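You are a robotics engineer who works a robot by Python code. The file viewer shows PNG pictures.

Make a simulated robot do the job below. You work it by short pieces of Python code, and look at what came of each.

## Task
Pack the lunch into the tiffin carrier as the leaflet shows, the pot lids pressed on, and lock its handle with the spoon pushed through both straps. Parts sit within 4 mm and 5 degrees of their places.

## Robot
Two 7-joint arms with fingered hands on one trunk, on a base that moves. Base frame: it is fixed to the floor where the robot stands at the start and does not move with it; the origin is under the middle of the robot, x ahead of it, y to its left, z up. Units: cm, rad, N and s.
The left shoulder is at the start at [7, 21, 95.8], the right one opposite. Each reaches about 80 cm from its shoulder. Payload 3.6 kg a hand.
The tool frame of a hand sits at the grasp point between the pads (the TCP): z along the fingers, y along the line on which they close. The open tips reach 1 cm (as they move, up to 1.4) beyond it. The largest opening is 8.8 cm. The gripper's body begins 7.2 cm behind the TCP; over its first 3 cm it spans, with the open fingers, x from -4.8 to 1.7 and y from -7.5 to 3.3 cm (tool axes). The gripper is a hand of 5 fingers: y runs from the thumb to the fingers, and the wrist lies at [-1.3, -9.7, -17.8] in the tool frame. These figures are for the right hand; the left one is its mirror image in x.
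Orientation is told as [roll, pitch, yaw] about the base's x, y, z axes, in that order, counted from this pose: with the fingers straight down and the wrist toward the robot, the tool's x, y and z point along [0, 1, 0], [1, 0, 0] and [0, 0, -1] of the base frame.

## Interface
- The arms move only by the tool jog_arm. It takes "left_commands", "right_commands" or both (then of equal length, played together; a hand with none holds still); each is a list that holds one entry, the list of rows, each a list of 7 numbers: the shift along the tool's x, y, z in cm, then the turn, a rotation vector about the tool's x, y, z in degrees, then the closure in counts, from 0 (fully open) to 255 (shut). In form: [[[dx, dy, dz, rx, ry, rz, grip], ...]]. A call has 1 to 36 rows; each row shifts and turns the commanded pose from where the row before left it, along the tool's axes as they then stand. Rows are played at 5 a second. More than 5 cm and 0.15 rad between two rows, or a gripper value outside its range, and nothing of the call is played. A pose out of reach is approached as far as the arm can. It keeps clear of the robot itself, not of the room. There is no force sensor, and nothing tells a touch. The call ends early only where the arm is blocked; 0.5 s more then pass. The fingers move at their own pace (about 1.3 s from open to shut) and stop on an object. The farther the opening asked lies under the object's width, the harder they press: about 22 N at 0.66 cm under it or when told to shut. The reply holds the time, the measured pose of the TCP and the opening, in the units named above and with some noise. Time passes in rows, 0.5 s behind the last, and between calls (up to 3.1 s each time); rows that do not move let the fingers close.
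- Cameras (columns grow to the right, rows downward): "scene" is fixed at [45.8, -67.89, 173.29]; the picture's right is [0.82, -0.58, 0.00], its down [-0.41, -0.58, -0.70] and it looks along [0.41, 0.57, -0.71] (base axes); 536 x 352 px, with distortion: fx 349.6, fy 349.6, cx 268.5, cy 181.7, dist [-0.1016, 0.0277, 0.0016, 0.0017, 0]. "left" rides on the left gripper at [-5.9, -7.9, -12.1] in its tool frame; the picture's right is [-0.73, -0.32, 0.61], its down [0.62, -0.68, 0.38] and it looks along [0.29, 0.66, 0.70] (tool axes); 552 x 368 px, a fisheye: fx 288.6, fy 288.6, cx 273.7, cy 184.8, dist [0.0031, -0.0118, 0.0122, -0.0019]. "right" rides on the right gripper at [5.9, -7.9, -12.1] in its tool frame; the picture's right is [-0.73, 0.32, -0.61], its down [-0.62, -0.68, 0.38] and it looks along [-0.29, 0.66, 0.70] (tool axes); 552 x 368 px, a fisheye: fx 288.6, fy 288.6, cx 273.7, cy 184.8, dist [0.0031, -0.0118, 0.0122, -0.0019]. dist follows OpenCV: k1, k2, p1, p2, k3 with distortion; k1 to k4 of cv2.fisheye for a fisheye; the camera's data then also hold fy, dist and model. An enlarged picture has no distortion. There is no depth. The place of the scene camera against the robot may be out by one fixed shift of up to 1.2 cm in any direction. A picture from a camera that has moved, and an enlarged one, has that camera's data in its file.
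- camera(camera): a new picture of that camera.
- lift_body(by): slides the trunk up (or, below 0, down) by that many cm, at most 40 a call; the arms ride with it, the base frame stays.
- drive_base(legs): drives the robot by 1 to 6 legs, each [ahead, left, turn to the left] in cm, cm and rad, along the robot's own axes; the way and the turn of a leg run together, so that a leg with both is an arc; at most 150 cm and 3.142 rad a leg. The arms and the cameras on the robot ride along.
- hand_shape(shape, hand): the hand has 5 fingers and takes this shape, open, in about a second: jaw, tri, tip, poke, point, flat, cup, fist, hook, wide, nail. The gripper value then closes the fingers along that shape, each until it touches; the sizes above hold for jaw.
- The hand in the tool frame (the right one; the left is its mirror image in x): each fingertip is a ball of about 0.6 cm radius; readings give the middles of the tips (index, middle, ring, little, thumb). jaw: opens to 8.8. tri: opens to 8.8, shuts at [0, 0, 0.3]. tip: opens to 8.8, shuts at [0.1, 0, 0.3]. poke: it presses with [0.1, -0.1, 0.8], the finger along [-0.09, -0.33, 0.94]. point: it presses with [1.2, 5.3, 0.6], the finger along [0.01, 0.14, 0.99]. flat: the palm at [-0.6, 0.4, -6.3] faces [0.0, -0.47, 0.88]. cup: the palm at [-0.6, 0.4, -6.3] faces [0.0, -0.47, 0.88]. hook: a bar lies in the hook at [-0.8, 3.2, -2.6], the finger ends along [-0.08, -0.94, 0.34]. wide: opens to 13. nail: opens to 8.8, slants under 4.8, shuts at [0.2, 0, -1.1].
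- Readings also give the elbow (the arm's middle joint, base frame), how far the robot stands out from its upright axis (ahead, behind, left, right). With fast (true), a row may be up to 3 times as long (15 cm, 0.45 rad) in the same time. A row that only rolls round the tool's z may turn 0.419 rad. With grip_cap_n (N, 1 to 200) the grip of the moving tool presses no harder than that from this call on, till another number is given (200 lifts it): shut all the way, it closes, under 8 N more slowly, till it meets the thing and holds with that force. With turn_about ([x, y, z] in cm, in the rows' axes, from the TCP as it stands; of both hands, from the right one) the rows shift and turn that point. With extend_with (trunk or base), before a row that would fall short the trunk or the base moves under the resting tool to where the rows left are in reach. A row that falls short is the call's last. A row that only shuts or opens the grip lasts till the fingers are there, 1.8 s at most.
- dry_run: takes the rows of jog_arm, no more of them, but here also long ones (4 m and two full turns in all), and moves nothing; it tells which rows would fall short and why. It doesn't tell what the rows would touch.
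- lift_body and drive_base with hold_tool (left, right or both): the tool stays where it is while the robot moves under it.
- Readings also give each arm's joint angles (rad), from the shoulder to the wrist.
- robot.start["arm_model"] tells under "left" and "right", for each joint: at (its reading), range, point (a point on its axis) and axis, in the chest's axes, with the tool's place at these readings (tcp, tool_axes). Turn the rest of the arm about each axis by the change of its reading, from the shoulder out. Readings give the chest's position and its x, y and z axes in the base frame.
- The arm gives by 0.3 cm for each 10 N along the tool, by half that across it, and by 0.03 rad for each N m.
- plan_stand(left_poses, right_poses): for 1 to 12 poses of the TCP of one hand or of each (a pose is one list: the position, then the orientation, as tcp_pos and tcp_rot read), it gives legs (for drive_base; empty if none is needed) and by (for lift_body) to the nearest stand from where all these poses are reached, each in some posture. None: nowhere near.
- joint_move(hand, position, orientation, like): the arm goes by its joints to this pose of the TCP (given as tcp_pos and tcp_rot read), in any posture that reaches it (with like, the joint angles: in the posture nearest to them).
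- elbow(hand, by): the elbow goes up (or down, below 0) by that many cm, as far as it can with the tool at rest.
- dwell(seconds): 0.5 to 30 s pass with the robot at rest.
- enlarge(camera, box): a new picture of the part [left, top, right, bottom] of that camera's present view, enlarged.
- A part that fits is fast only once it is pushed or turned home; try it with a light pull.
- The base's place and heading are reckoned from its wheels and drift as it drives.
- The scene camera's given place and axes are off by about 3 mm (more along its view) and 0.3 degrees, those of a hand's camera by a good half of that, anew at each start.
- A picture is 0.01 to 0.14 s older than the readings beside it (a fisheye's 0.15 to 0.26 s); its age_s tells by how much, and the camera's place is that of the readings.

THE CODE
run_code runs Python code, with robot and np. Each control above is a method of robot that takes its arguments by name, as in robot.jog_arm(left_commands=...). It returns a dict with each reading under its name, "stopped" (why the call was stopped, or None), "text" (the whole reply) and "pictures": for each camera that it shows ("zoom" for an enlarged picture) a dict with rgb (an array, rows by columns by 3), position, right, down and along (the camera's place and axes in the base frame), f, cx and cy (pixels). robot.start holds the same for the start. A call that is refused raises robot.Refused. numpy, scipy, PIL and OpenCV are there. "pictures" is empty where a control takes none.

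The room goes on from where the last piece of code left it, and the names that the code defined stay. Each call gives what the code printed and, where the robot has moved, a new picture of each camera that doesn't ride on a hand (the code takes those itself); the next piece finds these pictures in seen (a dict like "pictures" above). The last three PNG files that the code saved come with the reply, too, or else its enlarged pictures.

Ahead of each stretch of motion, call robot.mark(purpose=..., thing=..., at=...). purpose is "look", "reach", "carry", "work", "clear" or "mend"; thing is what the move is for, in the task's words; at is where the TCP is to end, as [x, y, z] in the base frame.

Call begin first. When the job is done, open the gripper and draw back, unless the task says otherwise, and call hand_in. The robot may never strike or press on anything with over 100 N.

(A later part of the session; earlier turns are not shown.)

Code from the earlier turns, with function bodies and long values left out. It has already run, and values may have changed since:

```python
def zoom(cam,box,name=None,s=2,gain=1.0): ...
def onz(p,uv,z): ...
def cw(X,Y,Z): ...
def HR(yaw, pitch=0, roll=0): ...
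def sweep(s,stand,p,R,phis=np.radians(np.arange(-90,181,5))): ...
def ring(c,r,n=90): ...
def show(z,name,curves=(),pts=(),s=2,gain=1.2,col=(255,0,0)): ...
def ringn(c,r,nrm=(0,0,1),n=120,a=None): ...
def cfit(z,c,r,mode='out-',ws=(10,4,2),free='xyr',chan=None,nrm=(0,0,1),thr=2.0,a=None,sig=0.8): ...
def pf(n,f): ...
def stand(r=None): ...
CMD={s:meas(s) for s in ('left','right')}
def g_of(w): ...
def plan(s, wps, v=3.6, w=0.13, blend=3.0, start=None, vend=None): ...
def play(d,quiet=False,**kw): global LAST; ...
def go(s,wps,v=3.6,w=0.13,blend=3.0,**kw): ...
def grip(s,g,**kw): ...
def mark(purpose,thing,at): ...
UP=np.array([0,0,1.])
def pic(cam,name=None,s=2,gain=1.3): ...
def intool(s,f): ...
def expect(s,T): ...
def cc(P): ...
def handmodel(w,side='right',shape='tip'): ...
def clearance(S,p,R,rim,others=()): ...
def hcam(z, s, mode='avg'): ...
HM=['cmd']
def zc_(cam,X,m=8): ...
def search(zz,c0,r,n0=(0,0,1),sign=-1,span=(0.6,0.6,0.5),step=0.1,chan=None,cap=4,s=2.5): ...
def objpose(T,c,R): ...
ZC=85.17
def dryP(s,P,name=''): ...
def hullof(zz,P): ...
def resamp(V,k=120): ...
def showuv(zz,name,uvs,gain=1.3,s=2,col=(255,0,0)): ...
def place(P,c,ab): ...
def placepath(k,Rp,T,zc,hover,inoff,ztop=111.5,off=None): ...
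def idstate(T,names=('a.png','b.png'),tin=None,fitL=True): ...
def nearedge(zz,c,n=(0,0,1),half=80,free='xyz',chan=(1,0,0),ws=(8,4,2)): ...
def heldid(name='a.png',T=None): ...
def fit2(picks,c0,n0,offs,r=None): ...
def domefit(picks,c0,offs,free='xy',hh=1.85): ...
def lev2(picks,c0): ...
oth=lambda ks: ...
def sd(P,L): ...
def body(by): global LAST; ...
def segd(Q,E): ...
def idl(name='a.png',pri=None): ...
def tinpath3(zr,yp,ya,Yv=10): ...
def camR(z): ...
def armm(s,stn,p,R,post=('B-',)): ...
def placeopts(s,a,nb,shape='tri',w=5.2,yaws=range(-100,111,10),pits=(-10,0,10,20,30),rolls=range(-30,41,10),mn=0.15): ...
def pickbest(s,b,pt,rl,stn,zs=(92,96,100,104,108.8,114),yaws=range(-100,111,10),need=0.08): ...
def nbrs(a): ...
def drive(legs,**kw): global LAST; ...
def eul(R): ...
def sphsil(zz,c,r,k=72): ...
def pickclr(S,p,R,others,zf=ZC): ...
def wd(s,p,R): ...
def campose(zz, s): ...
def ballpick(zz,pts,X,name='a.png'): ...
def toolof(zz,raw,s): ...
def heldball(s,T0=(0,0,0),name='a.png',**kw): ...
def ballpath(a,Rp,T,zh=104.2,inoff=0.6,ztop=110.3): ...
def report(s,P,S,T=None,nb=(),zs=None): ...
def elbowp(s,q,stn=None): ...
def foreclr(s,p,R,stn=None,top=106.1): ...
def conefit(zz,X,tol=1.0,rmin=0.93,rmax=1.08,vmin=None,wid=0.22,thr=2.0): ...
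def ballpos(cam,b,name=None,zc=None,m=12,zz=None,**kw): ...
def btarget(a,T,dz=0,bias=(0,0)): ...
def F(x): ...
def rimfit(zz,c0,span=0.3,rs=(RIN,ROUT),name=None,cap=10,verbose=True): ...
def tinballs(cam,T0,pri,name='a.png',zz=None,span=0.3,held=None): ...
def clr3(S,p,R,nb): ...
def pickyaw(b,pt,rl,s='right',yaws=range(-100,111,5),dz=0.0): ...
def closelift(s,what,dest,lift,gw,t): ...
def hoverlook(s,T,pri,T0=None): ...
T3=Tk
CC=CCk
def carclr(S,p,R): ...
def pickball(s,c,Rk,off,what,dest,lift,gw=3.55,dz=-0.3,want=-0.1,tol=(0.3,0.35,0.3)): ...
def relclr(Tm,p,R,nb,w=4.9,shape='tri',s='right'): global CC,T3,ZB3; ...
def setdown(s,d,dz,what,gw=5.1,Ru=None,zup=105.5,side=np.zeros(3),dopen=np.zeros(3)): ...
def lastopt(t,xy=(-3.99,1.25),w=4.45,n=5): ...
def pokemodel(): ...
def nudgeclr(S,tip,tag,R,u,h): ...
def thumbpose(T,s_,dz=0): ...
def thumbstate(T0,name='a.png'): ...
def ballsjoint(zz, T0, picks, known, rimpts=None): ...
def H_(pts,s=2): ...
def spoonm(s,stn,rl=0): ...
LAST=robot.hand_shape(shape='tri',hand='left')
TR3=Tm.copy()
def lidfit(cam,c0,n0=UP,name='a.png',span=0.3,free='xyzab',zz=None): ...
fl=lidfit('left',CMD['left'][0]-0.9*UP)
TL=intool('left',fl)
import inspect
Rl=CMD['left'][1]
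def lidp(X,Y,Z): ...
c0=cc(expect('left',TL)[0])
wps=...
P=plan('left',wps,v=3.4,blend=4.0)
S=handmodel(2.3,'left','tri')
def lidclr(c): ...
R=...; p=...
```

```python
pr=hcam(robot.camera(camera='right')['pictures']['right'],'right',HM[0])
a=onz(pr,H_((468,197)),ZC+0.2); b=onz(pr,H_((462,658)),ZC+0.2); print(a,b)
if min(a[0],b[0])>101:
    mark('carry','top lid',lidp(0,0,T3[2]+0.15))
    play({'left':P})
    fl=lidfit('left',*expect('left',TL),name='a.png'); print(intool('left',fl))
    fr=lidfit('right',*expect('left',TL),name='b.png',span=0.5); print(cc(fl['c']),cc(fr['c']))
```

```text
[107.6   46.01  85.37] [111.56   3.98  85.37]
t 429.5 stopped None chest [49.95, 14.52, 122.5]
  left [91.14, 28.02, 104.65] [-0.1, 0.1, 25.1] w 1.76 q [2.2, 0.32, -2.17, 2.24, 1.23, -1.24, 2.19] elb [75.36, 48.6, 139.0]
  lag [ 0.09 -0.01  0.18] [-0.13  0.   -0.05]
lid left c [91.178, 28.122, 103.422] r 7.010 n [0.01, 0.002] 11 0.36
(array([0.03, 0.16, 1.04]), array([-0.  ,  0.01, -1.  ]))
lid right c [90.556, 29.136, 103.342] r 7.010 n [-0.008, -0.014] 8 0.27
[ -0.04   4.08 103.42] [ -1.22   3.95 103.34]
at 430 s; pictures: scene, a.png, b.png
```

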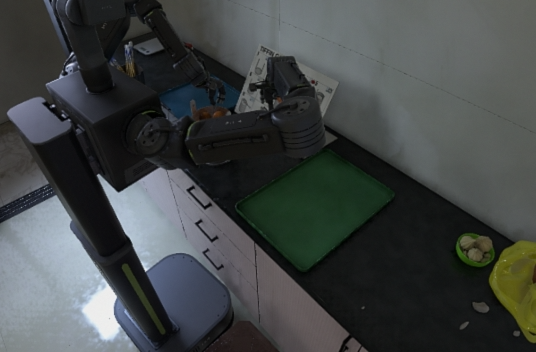

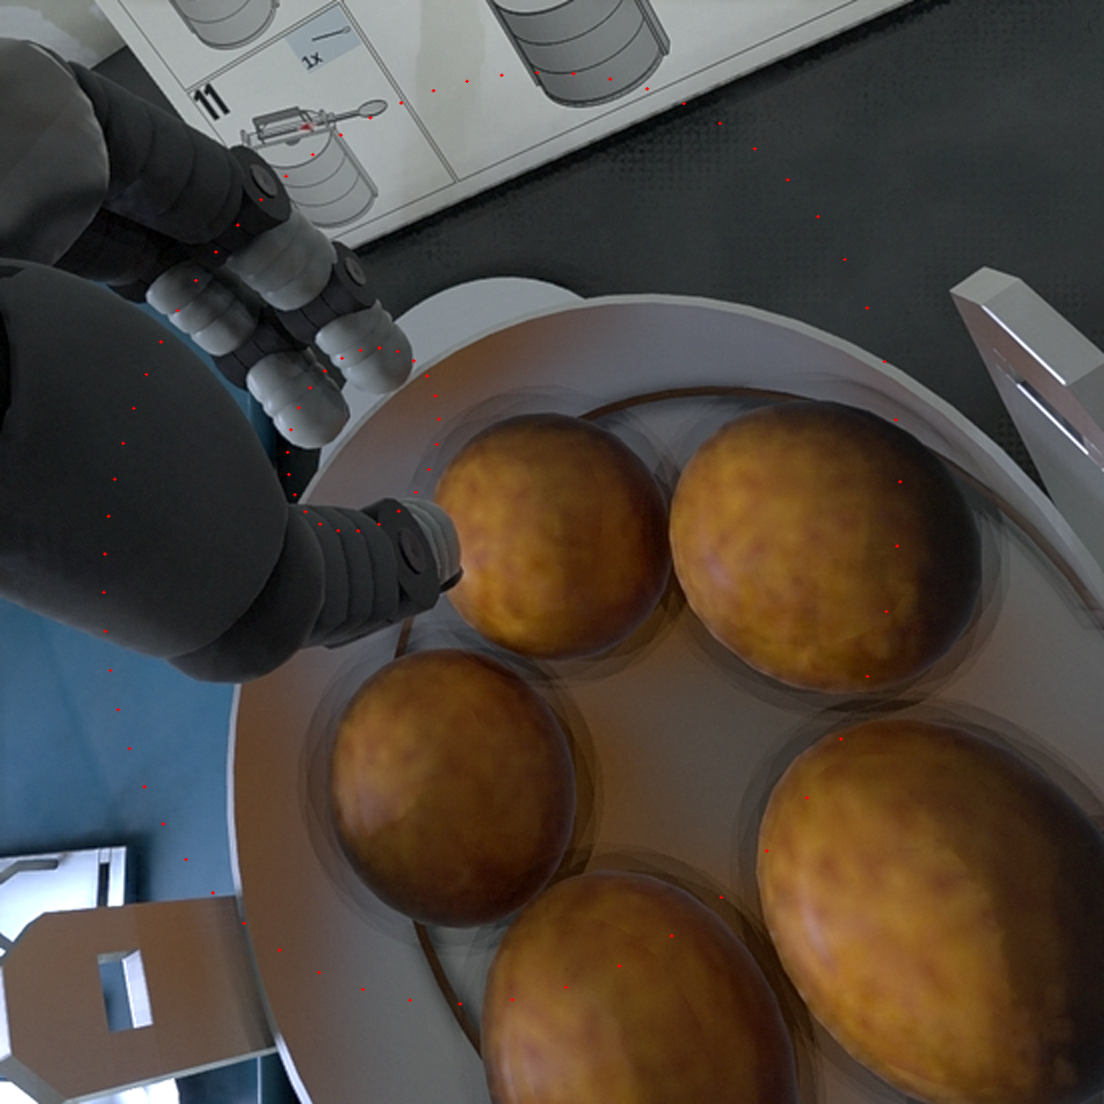

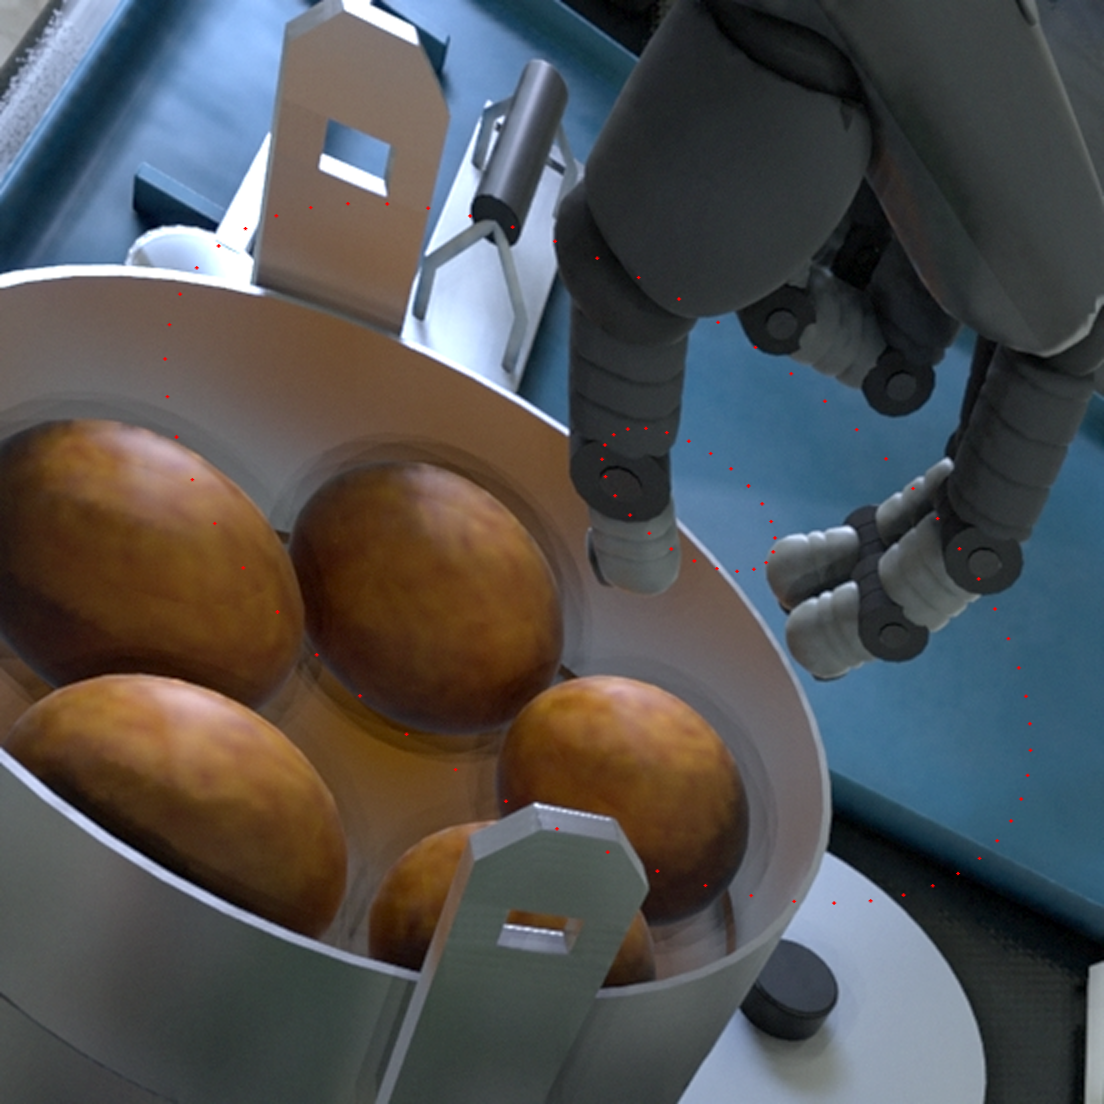

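```python
pr=hcam(pic('right','a.png'),'right',HM[0]); pl=hcam(pic('left','b.png'),'left',HM[0])
z,zz=zc_('right',ring(TR3,7.6),6); c=rimfit(zz,TR3); print(c,TR3)
z=zoom('scene',[170,60,290,180],'c.png',2,1.3)
```

```text
rim [ 87.75  26.88 101.07] score 1.41
[ 87.75  26.88 101.07] [ 87.72  26.68 101.3 ]
at 430 s; pictures: a.png, b.png, c.png
```

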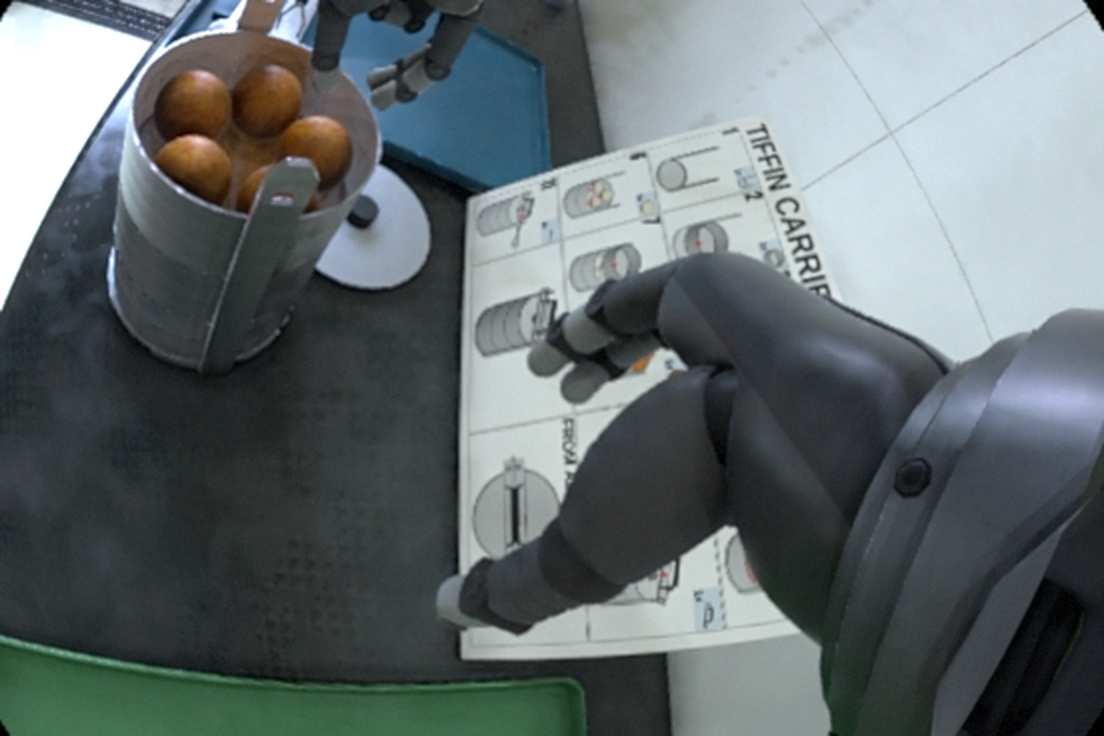

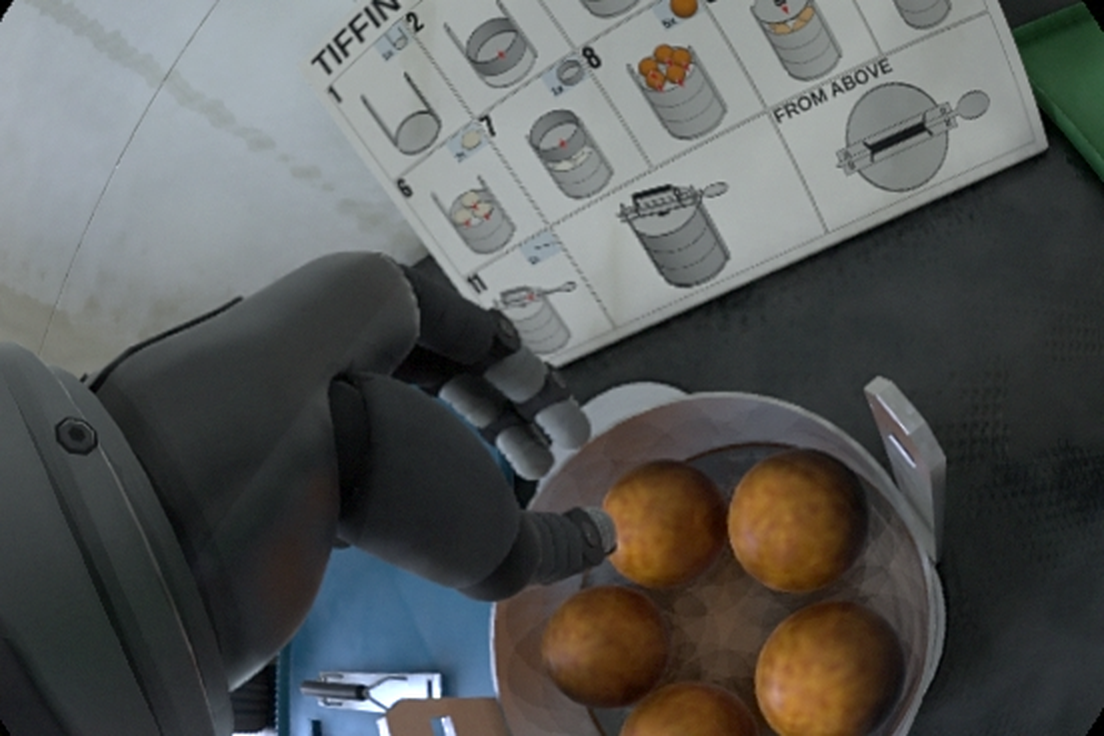

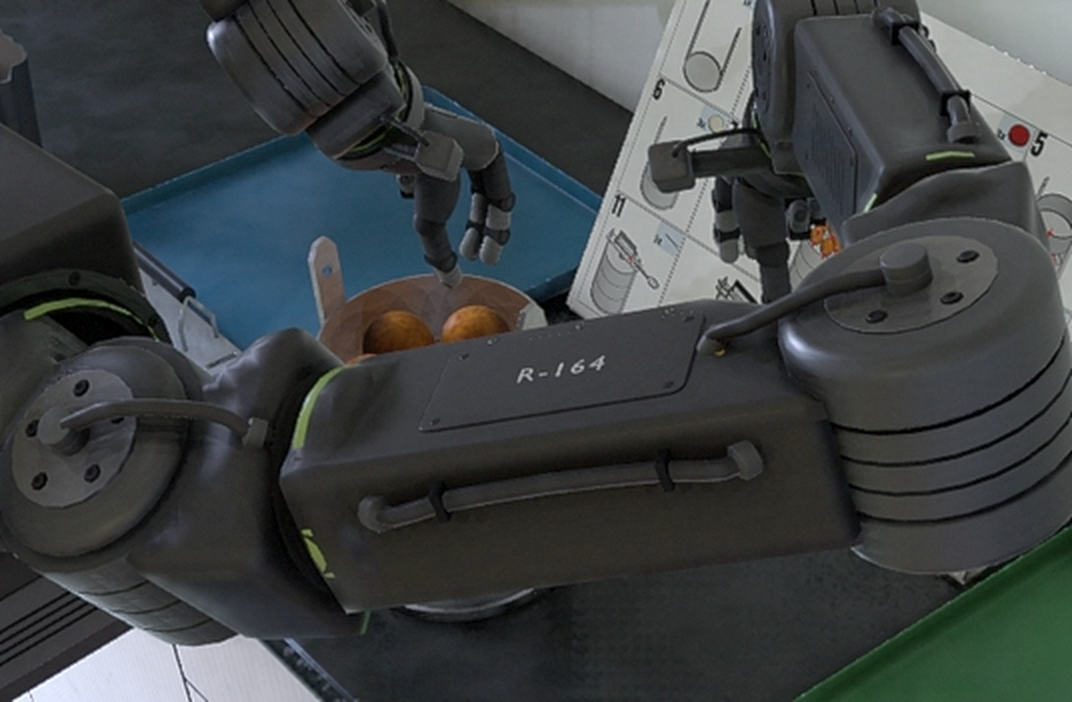

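```python
pr=hcam(robot.camera(camera='right')['pictures']['right'],'right',HM[0])
k=onz(pr,H_((361,209)),ZC+0.6+1.25); print('knob',k,cc(k))
c0=np.r_[k[:2],ZC+0.6]
z,zz=zc_('right',ring(c0,7.6),6); zfall=zz
show(zz,'a.png',[ring(c0,7.01)[::2],ring(c0+1.25*UP,1.41)[::5]],gain=1.4)
```

```text
knob [97.29 36.7  87.02] [-5.21 13.26 87.02]
at 430 s; pictures: a.png
```

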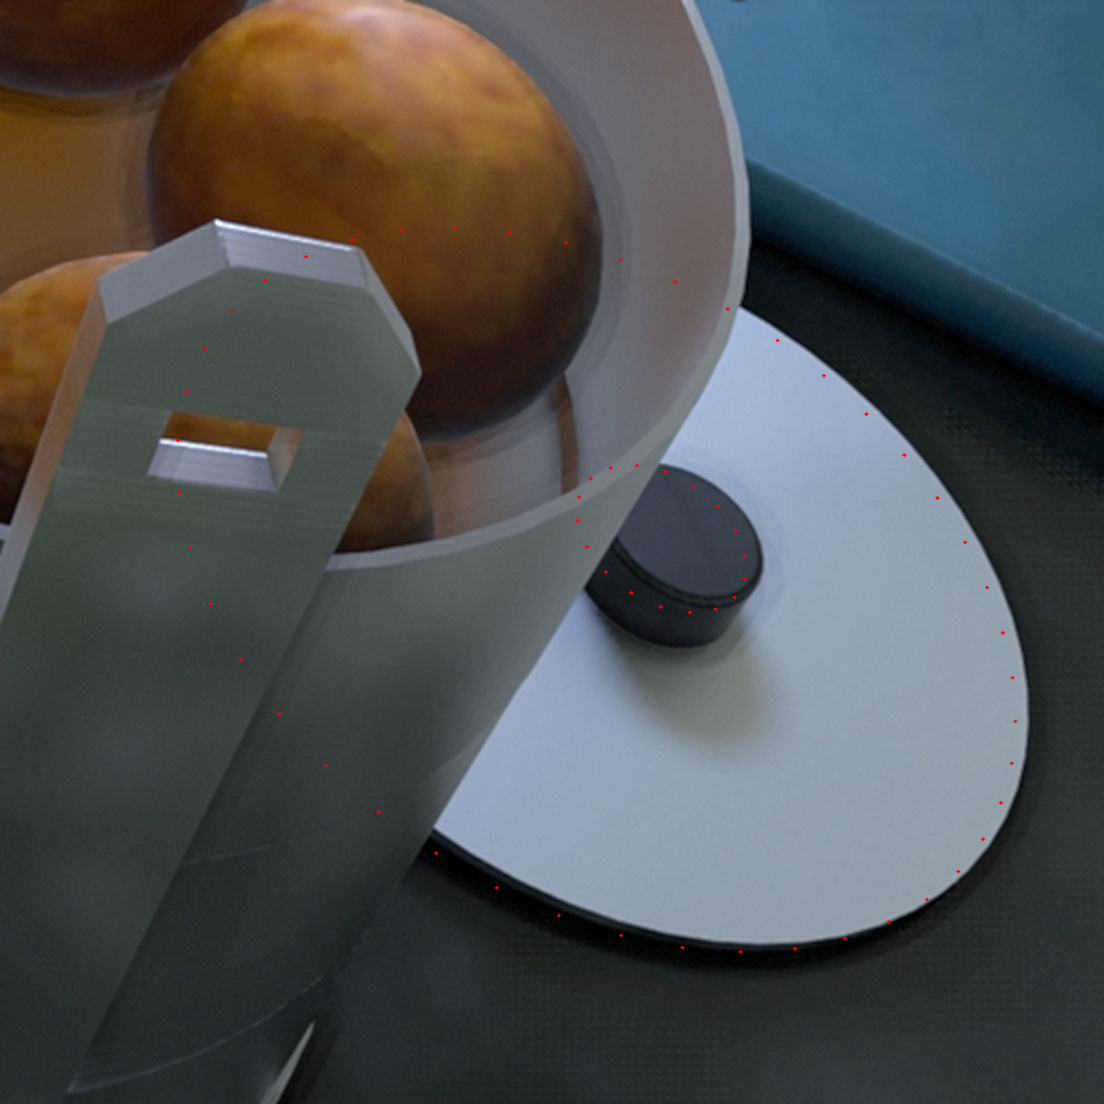

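```python
zz=zfall
c=search(zz,c0+[0.3,0.2,0],7.01,UP,-1,(0.5,0.5,0.0),0.1)
f=cfit(zz,c,7.01,mode='out-',ws=(6,3),free='xy',sig=0.9,thr=1.2); pf('xy',f)
f2=cfit(zz,f['c'],7.01,mode='out-',ws=(3,2),free='xyz',sig=0.9,thr=1.2); pf('xyz',f2)
f3=cfit(zz,f['c'],7.01,mode='out-',ws=(3,2),free='xyzab',sig=0.9,thr=1.2); pf('all',f3)
show(zz,'a.png',[ring(f2['c'],7.01)[::2],ring(f2['c']+1.25*UP,1.41)[::5]],gain=1.4)
LF=f2['c'].copy(); print(cc(LF),np.linalg.norm(cc(LF)[:2]))
S=handmodel(4.6,'left','tri')
for yaw in range(-90,26,10):
    R=HR(yaw); p=np.r_[LF[:2],ZC+0.6+0.85]
    W=p+S[:,:3]@R.T
    print(yaw,'car %.1f'%carclr(S,p,R),'xmax %.1f'%(W[:,0]+S[:,3]).max(),'d %.0f'%wd('left',p,R),[round(float(armm('left',stand()[:3]+[z_],p,R)),2) for z_ in (122.5,116,128)],
      '| place',round(carclr(S,cw(0,0,102.6),R),1),round(float(armm('left',stand(),cw(0,0,102.6),R)),2),'| mid',round(float(armm('left',stand(),cw(-4,12,105),R)),2))
```

```text
xy c [97.501, 36.959, 85.77] r 7.010 n [0.0, 0.0] 56 0.34
xyz c [97.615, 37.209, 85.49] r 7.010 n [0.0, 0.0] 67 0.11
all c [97.617, 37.209, 85.497] r 7.010 n [0.003, -0.0] 67 0.08
[-5.53 13.77 85.49] 14.840646455451163
-90 car 4.1 xmax 104.3 d 51 [0.5, 0.44, 0.52] | place 0.2 0.48 | mid 0.35
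-80 car 4.6 xmax 102.8 d 49 [0.63, 0.57, 0.65] | place 0.2 0.41 | mid 0.47
-70 car 5.1 xmax 102.9 d 48 [0.66, 0.64, 0.68] | place 0.2 0.34 | mid 0.57
-60 car 5.4 xmax 103.0 d 46 [0.68, 0.62, 0.75] | place 0.2 0.28 | mid 0.6
-50 car 4.5 xmax 102.9 d 45 [0.74, 0.65, 0.82] | place 0.2 0.22 | mid 0.59
-40 car 2.6 xmax 102.7 d 43 [0.75, 0.65, 0.85] | place 0.2 0.17 | mid 0.55
-30 car 0.8 xmax 102.4 d 42 [0.72, 0.62, 0.82] | place 0.2 0.13 | mid 0.49
-20 car -1.2 xmax 101.9 d 41 [0.64, 0.57, 0.74] | place 0.2 0.11 | mid 0.45
-10 car -2.0 xmax 101.9 d 40 [0.57, 0.54, 0.63] | place 0.2 0.1 | mid 0.42
0 car -2.0 xmax 101.9 d 40 [0.52, 0.46, 0.56] | place 0.2 0.11 | mid 0.33
10 car -2.0 xmax 101.9 d 40 [0.38, 0.32, 0.45] | place 0.2 0.13 | mid 0.36
20 car -2.3 xmax 101.9 d 40 [0.27, 0.29, 0.32] | place 0.2 0.16 | mid 0.26
at 430 s; pictures: a.png
```

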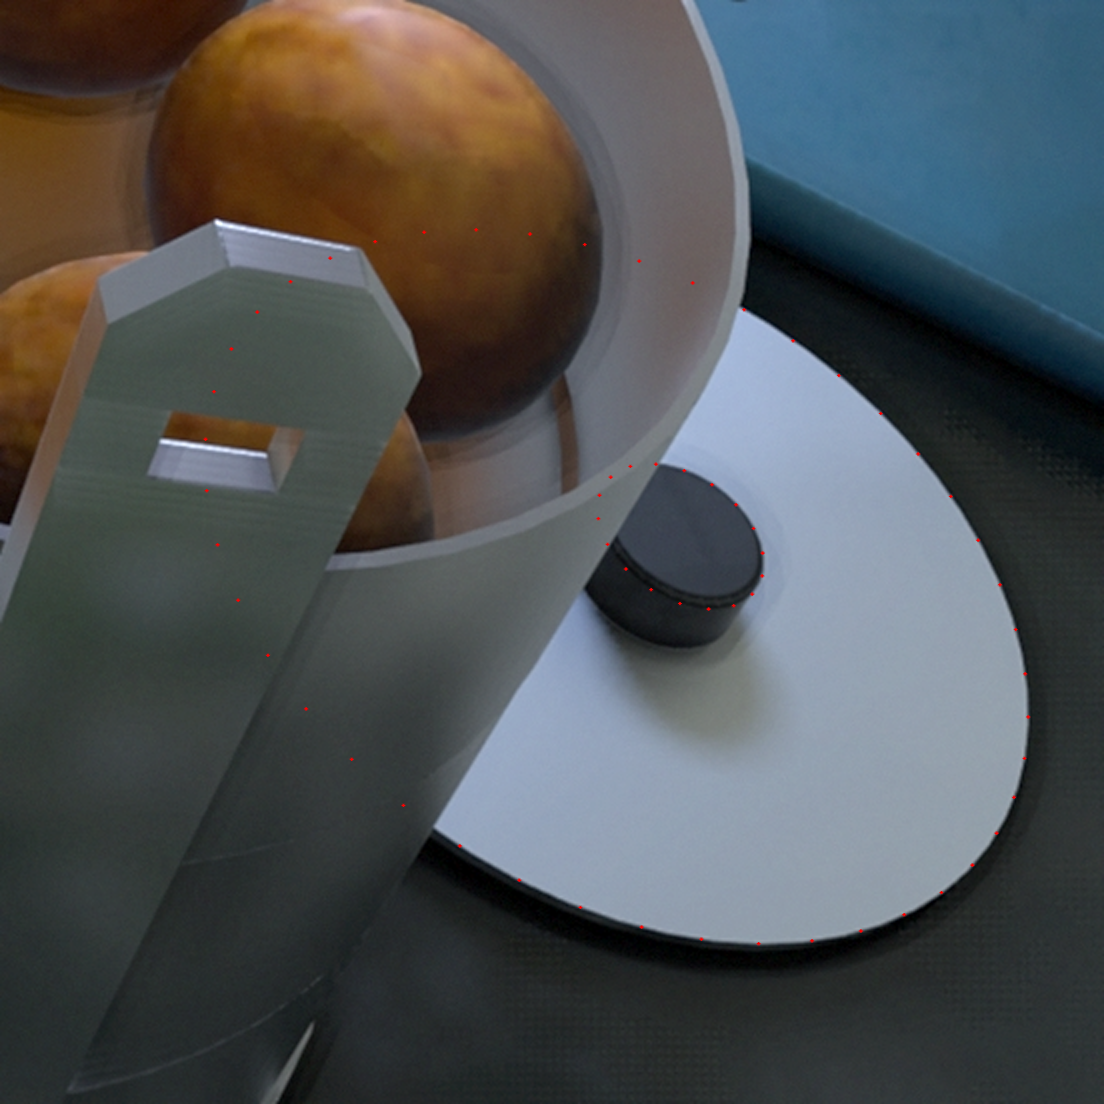

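```python
Rl=HR(-65); LF2=np.r_[LF[:2]-[0.1,0.2],ZC+0.6]
p,R=CMD['left']
wps=[(p+[1.0,1.0,3.0],HR(15),g_of(3.0)),(np.r_[LF2[:2]+[-1,0],106.5],HR(-40),g_of(4.2)),(np.r_[LF2[:2],100],Rl),(LF2+5*UP,Rl,None,2.0)]
P=plan('left',wps,v=3.0,blend=[1.5,3,3])
S=handmodel(4.2,'left','tri')
for p,R,g in P: print(cc(p).round(1),'hand %.1f'%carclr(S,p,R),'d %.0f'%wd('left',p,R),'m %.2f'%armm('left',stand(),p,R))
print(foreclr('left',LF2+0.85*UP,Rl))
print(foreclr('left',cw(0,0,102.6),Rl))
dryP('left',P)
```

```text
[ -0.1   4.3 105.3] hand 2.9 d 31 m 0.27
[ -0.4   5.1 106.9] hand 4.6 d 31 m 0.27
[ -1.1   6.  107.4] hand 5.0 d 31 m 0.26
[ -1.8   7.  107.2] hand 4.9 d 31 m 0.28
[ -2.5   8.  107.1] hand 4.8 d 32 m 0.30
[ -3.2   9.  107. ] hand 4.8 d 33 m 0.33
[ -3.9  10.  106.8] hand 5.3 d 34 m 0.38
[ -4.6  11.  106.7] hand 6.1 d 35 m 0.44
[ -5.3  12.  106.5] hand 7.1 d 37 m 0.50
[ -5.7  12.7 105.7] hand 6.9 d 39 m 0.57
[ -5.7  13.  104. ] hand 6.2 d 40 m 0.58
[ -5.5  13.3 102.1] hand 5.7 d 42 m 0.59
[-5.4 13.5 99.8] hand 5.3 d 43 m 0.61
[-5.4 13.6 97.5] hand 5.2 d 44 m 0.62
[-5.4 13.6 95.6] hand 5.1 d 44 m 0.62
[-5.4 13.6 93.6] hand 5.1 d 45 m 0.63
[-5.4 13.6 91.7] hand 5.1 d 45 m 0.63
[-5.4 13.6 90.8] hand 5.1 d 45 m 0.64
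['45B+ m0.09 f14.4 z101', '45B- m0.09 f14.4 z101', '59B+ m0.27 f14.5 z104', '59B- m0.27 f14.5 z104', '75B+ m0.46 f14.5 z109', '75B- m0.46 f14.5 z109', '90B+ m0.63 f14.5 z113', '90B- m0.64 f14.5 z113', '105B+ m0.65 f14.5 z118', '105B- m0.65 f14.5 z118', '119B+ m0.33 f14.5 z122', '119B- m0.33 f14.5 z122', '135B+ m0.05 f14.5 z125']
['59B- m0.05 f13.9 z109', '75B- m0.28 f14.4 z115', '90B- m0.31 f14.4 z121', '105B- m0.31 f14.4 z128', '119A- m0.09 f14.4 z134', '119B- m0.30 f14.4 z134', '135B+ m0.07 f14.4 z139', '135B- m0.07 f14.4 z139']
dry  every row is in reach
at 430 s; pictures: scene
```

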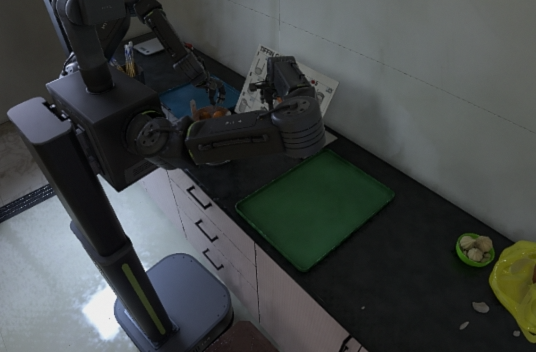

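```python
ps=seen['scene']; print('cup',onz(ps,np.array([128,88.]),ZC))
print([elbowp('left',q).round(0) for ph,po,m,q in sweep('left',stand(),LF2+0.85*UP,Rl,np.radians([75,90,105,120])) if po=='B-'])
mark('mend','top lid',LF2+0.85*UP)
play({'left':P})
fl=lidfit('left',LF2,name='a.png',span=0.4,free='xyz'); print(LAST['left_fingertips'])
pic('right','b.png');
```

```text
cup [76.68 97.68 85.17]
[array([ 68.,  59., 109.]), array([ 70.,  60., 113.]), array([ 72.,  60., 118.]), array([ 74.,  58., 122.])]
t 433.7 stopped None chest [49.98, 14.7, 122.68]
  left [97.55, 36.94, 90.6] [0.1, -0.1, -65.2] w 4.03 q [1.55, 0.77, -2.0, 1.62, 2.03, -0.6, -0.81] elb [71.61, 60.61, 121.13]
  lag [ 0.03 -0.07 -0.17] [-0.   -0.13 -0.2 ]
lid left c [97.419, 37.054, 85.88] r 7.010 n [0.0, 0.0] 97 0.16
[[-0.76, 2.56, 0.44], [0.78, 2.51, 0.43], [2.11, -0.59, -4.58], [3.05, -0.69, -5.18], [-0.02, -2.8, 0.28]]
at 434 s; pictures: scene, a.png, b.png
```

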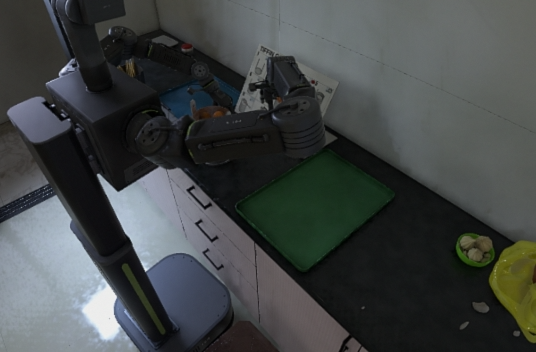

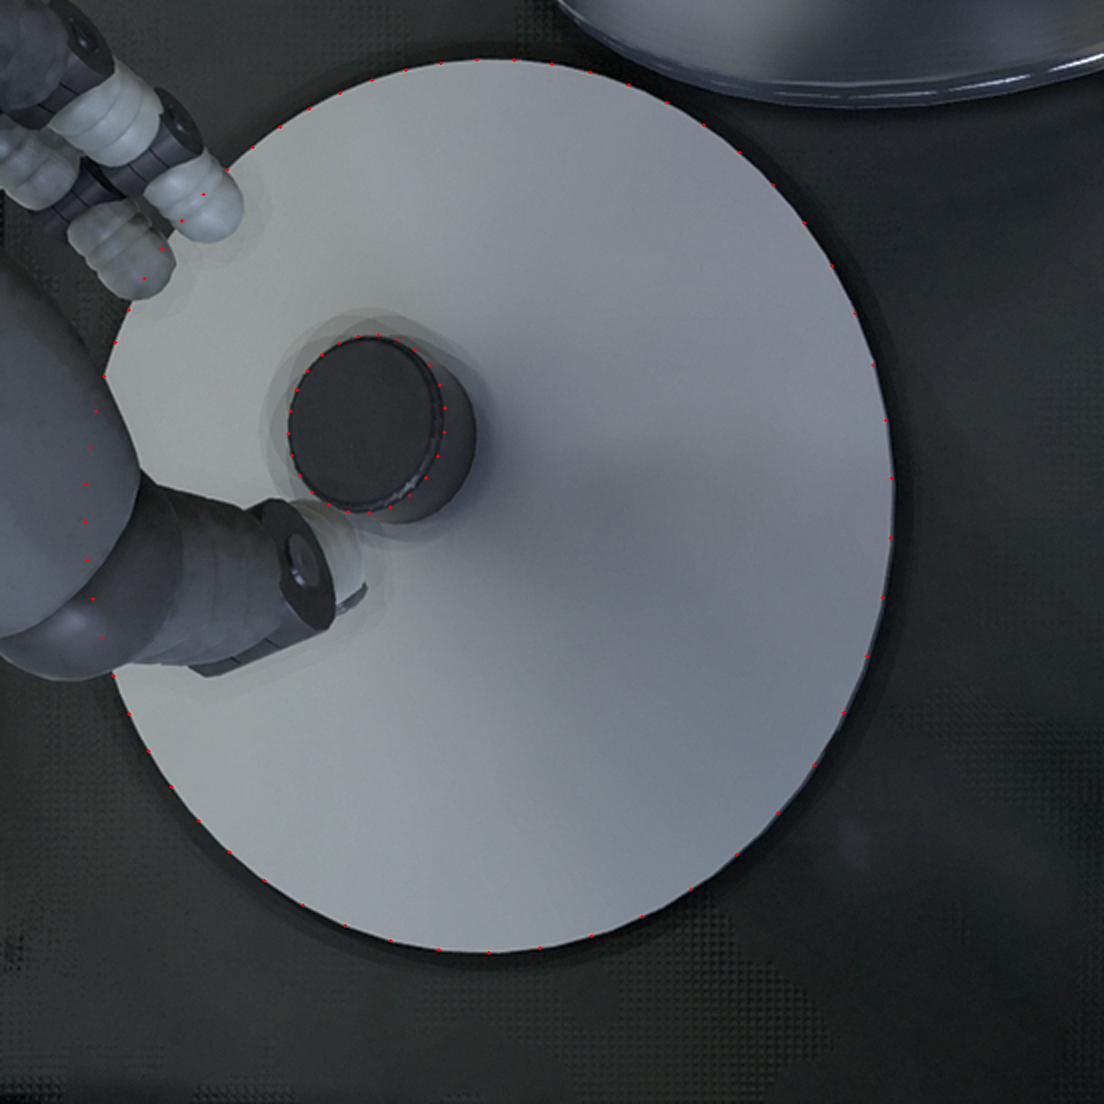

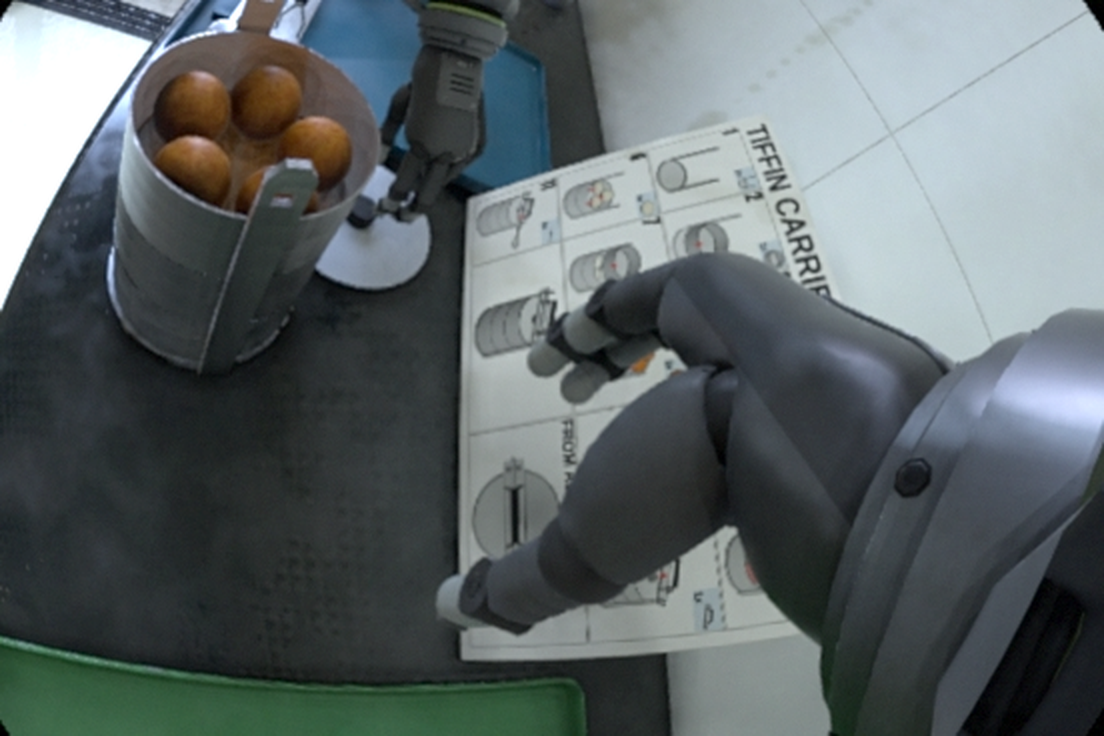

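```python
LFm=fl['c'].copy(); pk=LFm+0.8*UP-Rl@np.array([0,-0.05,0])
mark('mend','top lid',pk)
go('left',[(pk+2*UP,Rl),(pk,Rl,None,0.7)],v=2,blend=0.6)
fl=lidfit('left',LFm,name='a.png',span=0.4,free='xyz'); print(intool('left',fl),LAST['left_fingertips'])
z,zz=zc_('right',ring(LFm+0.8*UP,3.5),4); show(zz,'b.png',gain=1.5)
```

```text
t 435.2 stopped None chest [49.95, 14.69, 122.11]
  left [97.61, 36.96, 86.59] [0.1, -0.1, -65.2] w 4.09 q [1.46, 0.74, -1.98, 1.56, 2.02, -0.56, -0.86] elb [72.28, 59.64, 118.15]
  lag [ 0.17 -0.05 -0.09] [-0.   -0.13 -0.2 ]
lid left c [97.391, 37.016, 85.703] r 7.010 n [0.0, 0.0] 95 0.20
(array([-0.04, -0.03,  0.98]), array([ 0.,  0., -1.])) [[-0.76, 2.56, 0.44], [0.8, 2.6, 0.31], [2.11, -0.59, -4.58], [3.05, -0.69, -5.18], [-0.02, -2.8, 0.28]]
at 435 s; pictures: scene, a.png, b.png
```

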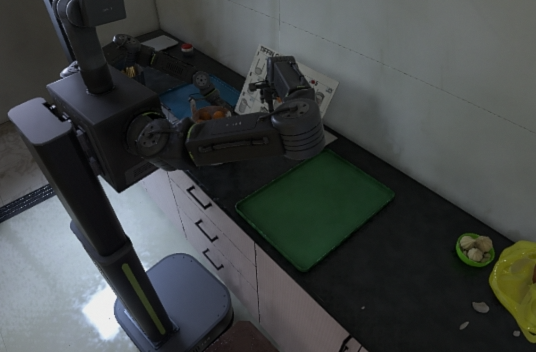

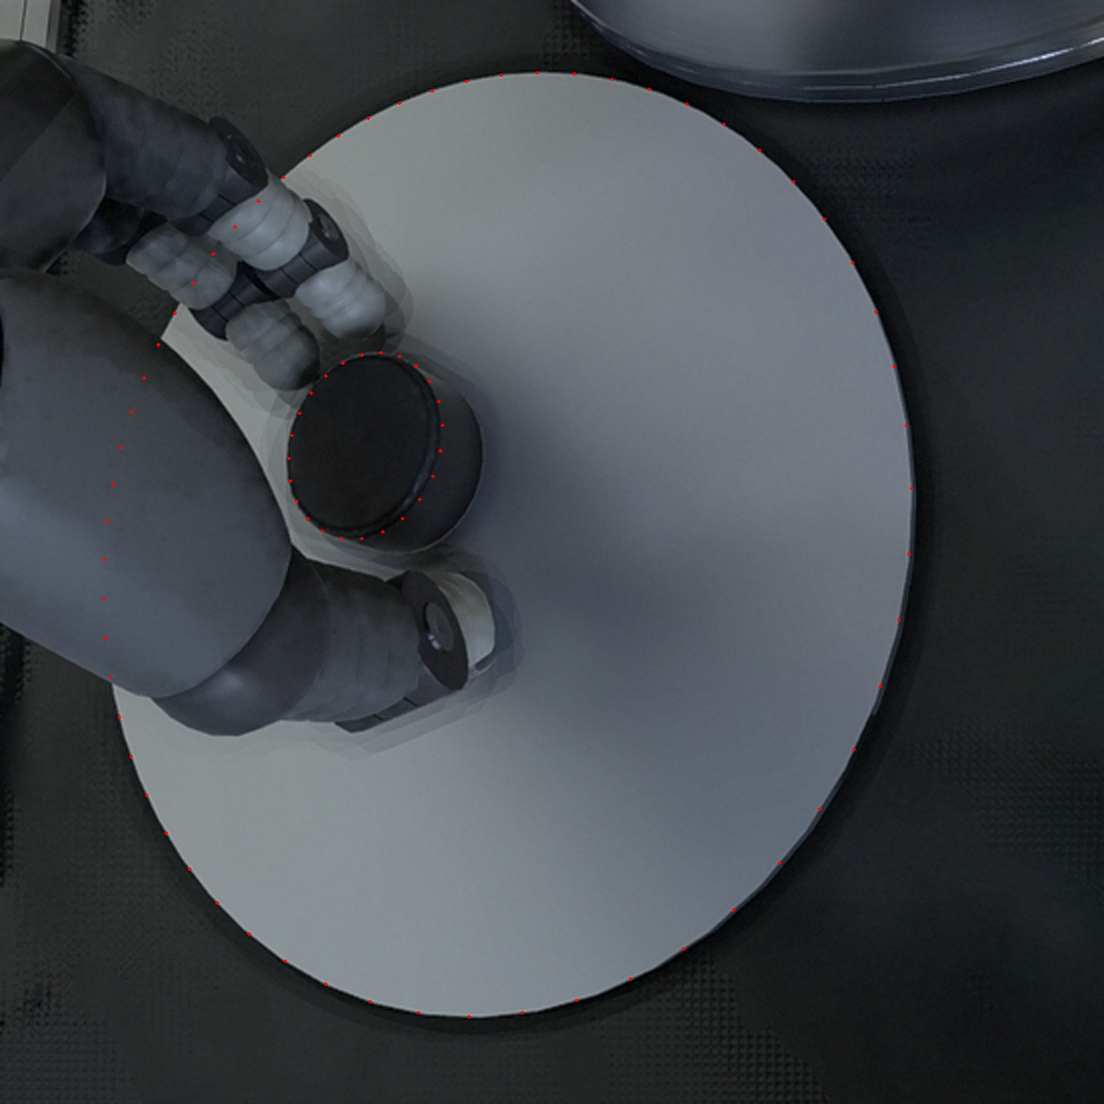

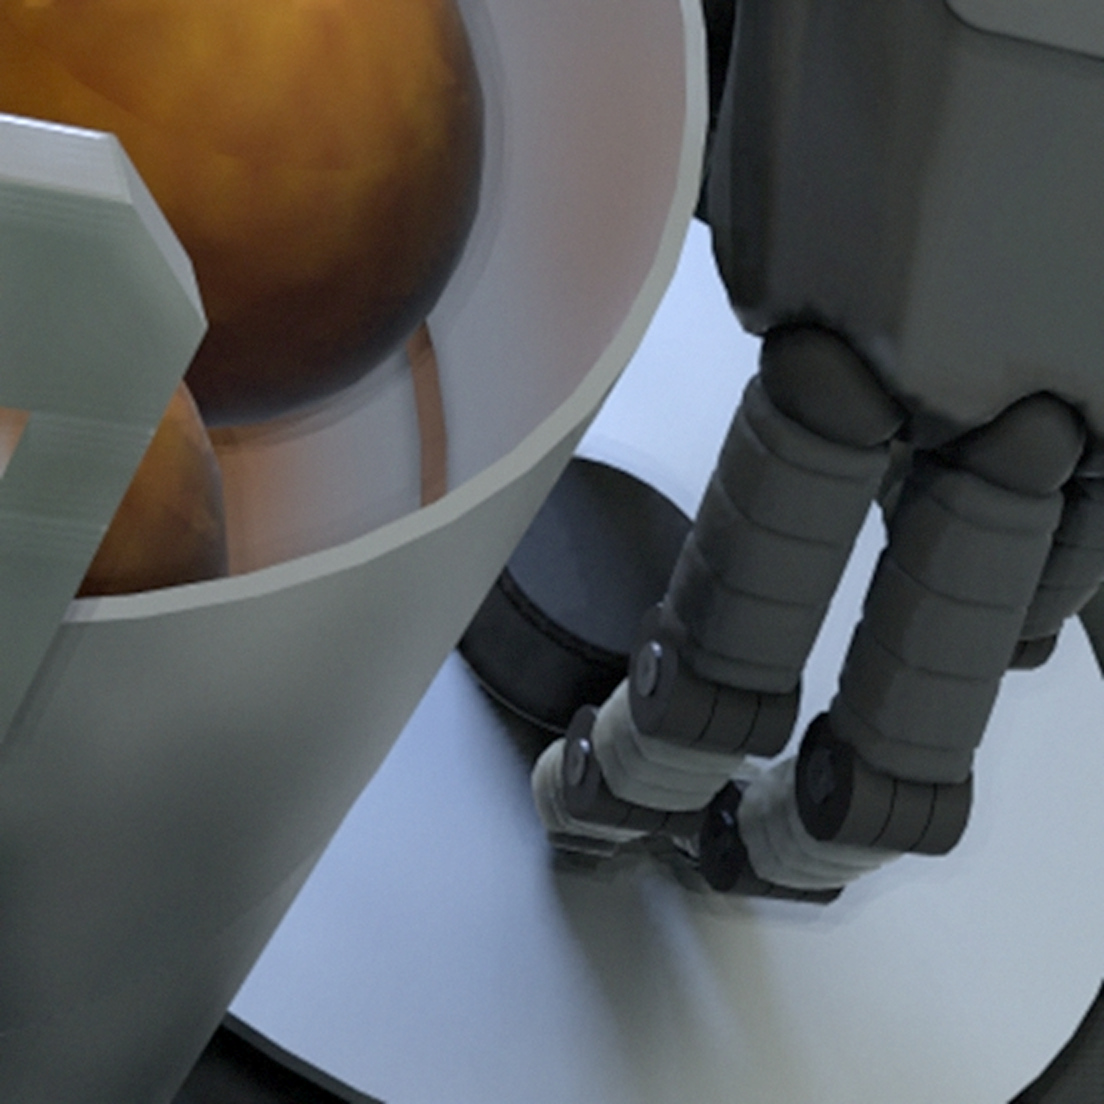

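```python
grip('left',255,grip_cap_n=20); print(LAST['left_fingertips'])
p,R=CMD['left']; ua=np.r_[(LFm-CC)[:2],0]; ua/=np.linalg.norm(ua)
mark('mend','top lid',cw(0,0,T3[2]+1.1))
go('left',[(p+0.6*UP+0.2*ua,R),(p+2.0*UP+0.8*ua,R)],v=1.2,blend=0.3); print(LAST['left_fingertips'])
fl=lidfit('left',CMD['left'][0]-0.9*UP); TL=intool('left',fl); print(TL)
z,zz=zc_('right',ring(fl['c']+0.8*UP,3.5),4); show(zz,'b.png',gain=1.5)
```

```text
t 436.2 stopped None chest [50.0, 14.58, 122.06]
  left [97.55, 36.93, 86.74] [0.1, -0.2, -65.1] w 1.8 q [1.46, 0.74, -1.97, 1.56, 2.02, -0.56, -0.86] elb [72.28, 59.64, 118.15]
  lag [ 0.11 -0.08  0.06] [-0.13 -0.12 -0.09]
[[-0.87, 1.78, 0.46], [0.8, 1.55, 0.37], [2.11, -0.59, -4.58], [3.05, -0.69, -5.18], [-0.01, -2.01, 0.33]]
t 438.1 stopped None chest [50.01, 14.6, 122.14]
  left [98.05, 37.7, 88.5] [0.1, -0.1, -65.3] w 1.84 q [1.49, 0.76, -1.95, 1.57, 2.03, -0.61, -0.86] elb [71.79, 59.87, 119.42]
  lag [ 0.07  0.1  -0.18] [-0.06 -0.15 -0.32]
[[-0.67, 1.61, 0.37], [0.8, 1.52, 0.29], [2.17, -0.44, -5.48], [3.12, -0.51, -5.88], [0.07, -1.71, 0.22]]
lid left c [97.943, 37.648, 87.803] r 7.010 n [-0.009, -0.003] 93 0.14
(array([-0.02, -0.06,  0.88]), array([-0.01, -0.  , -1.  ]))
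at 438 s; pictures: scene, a.png, b.png
```

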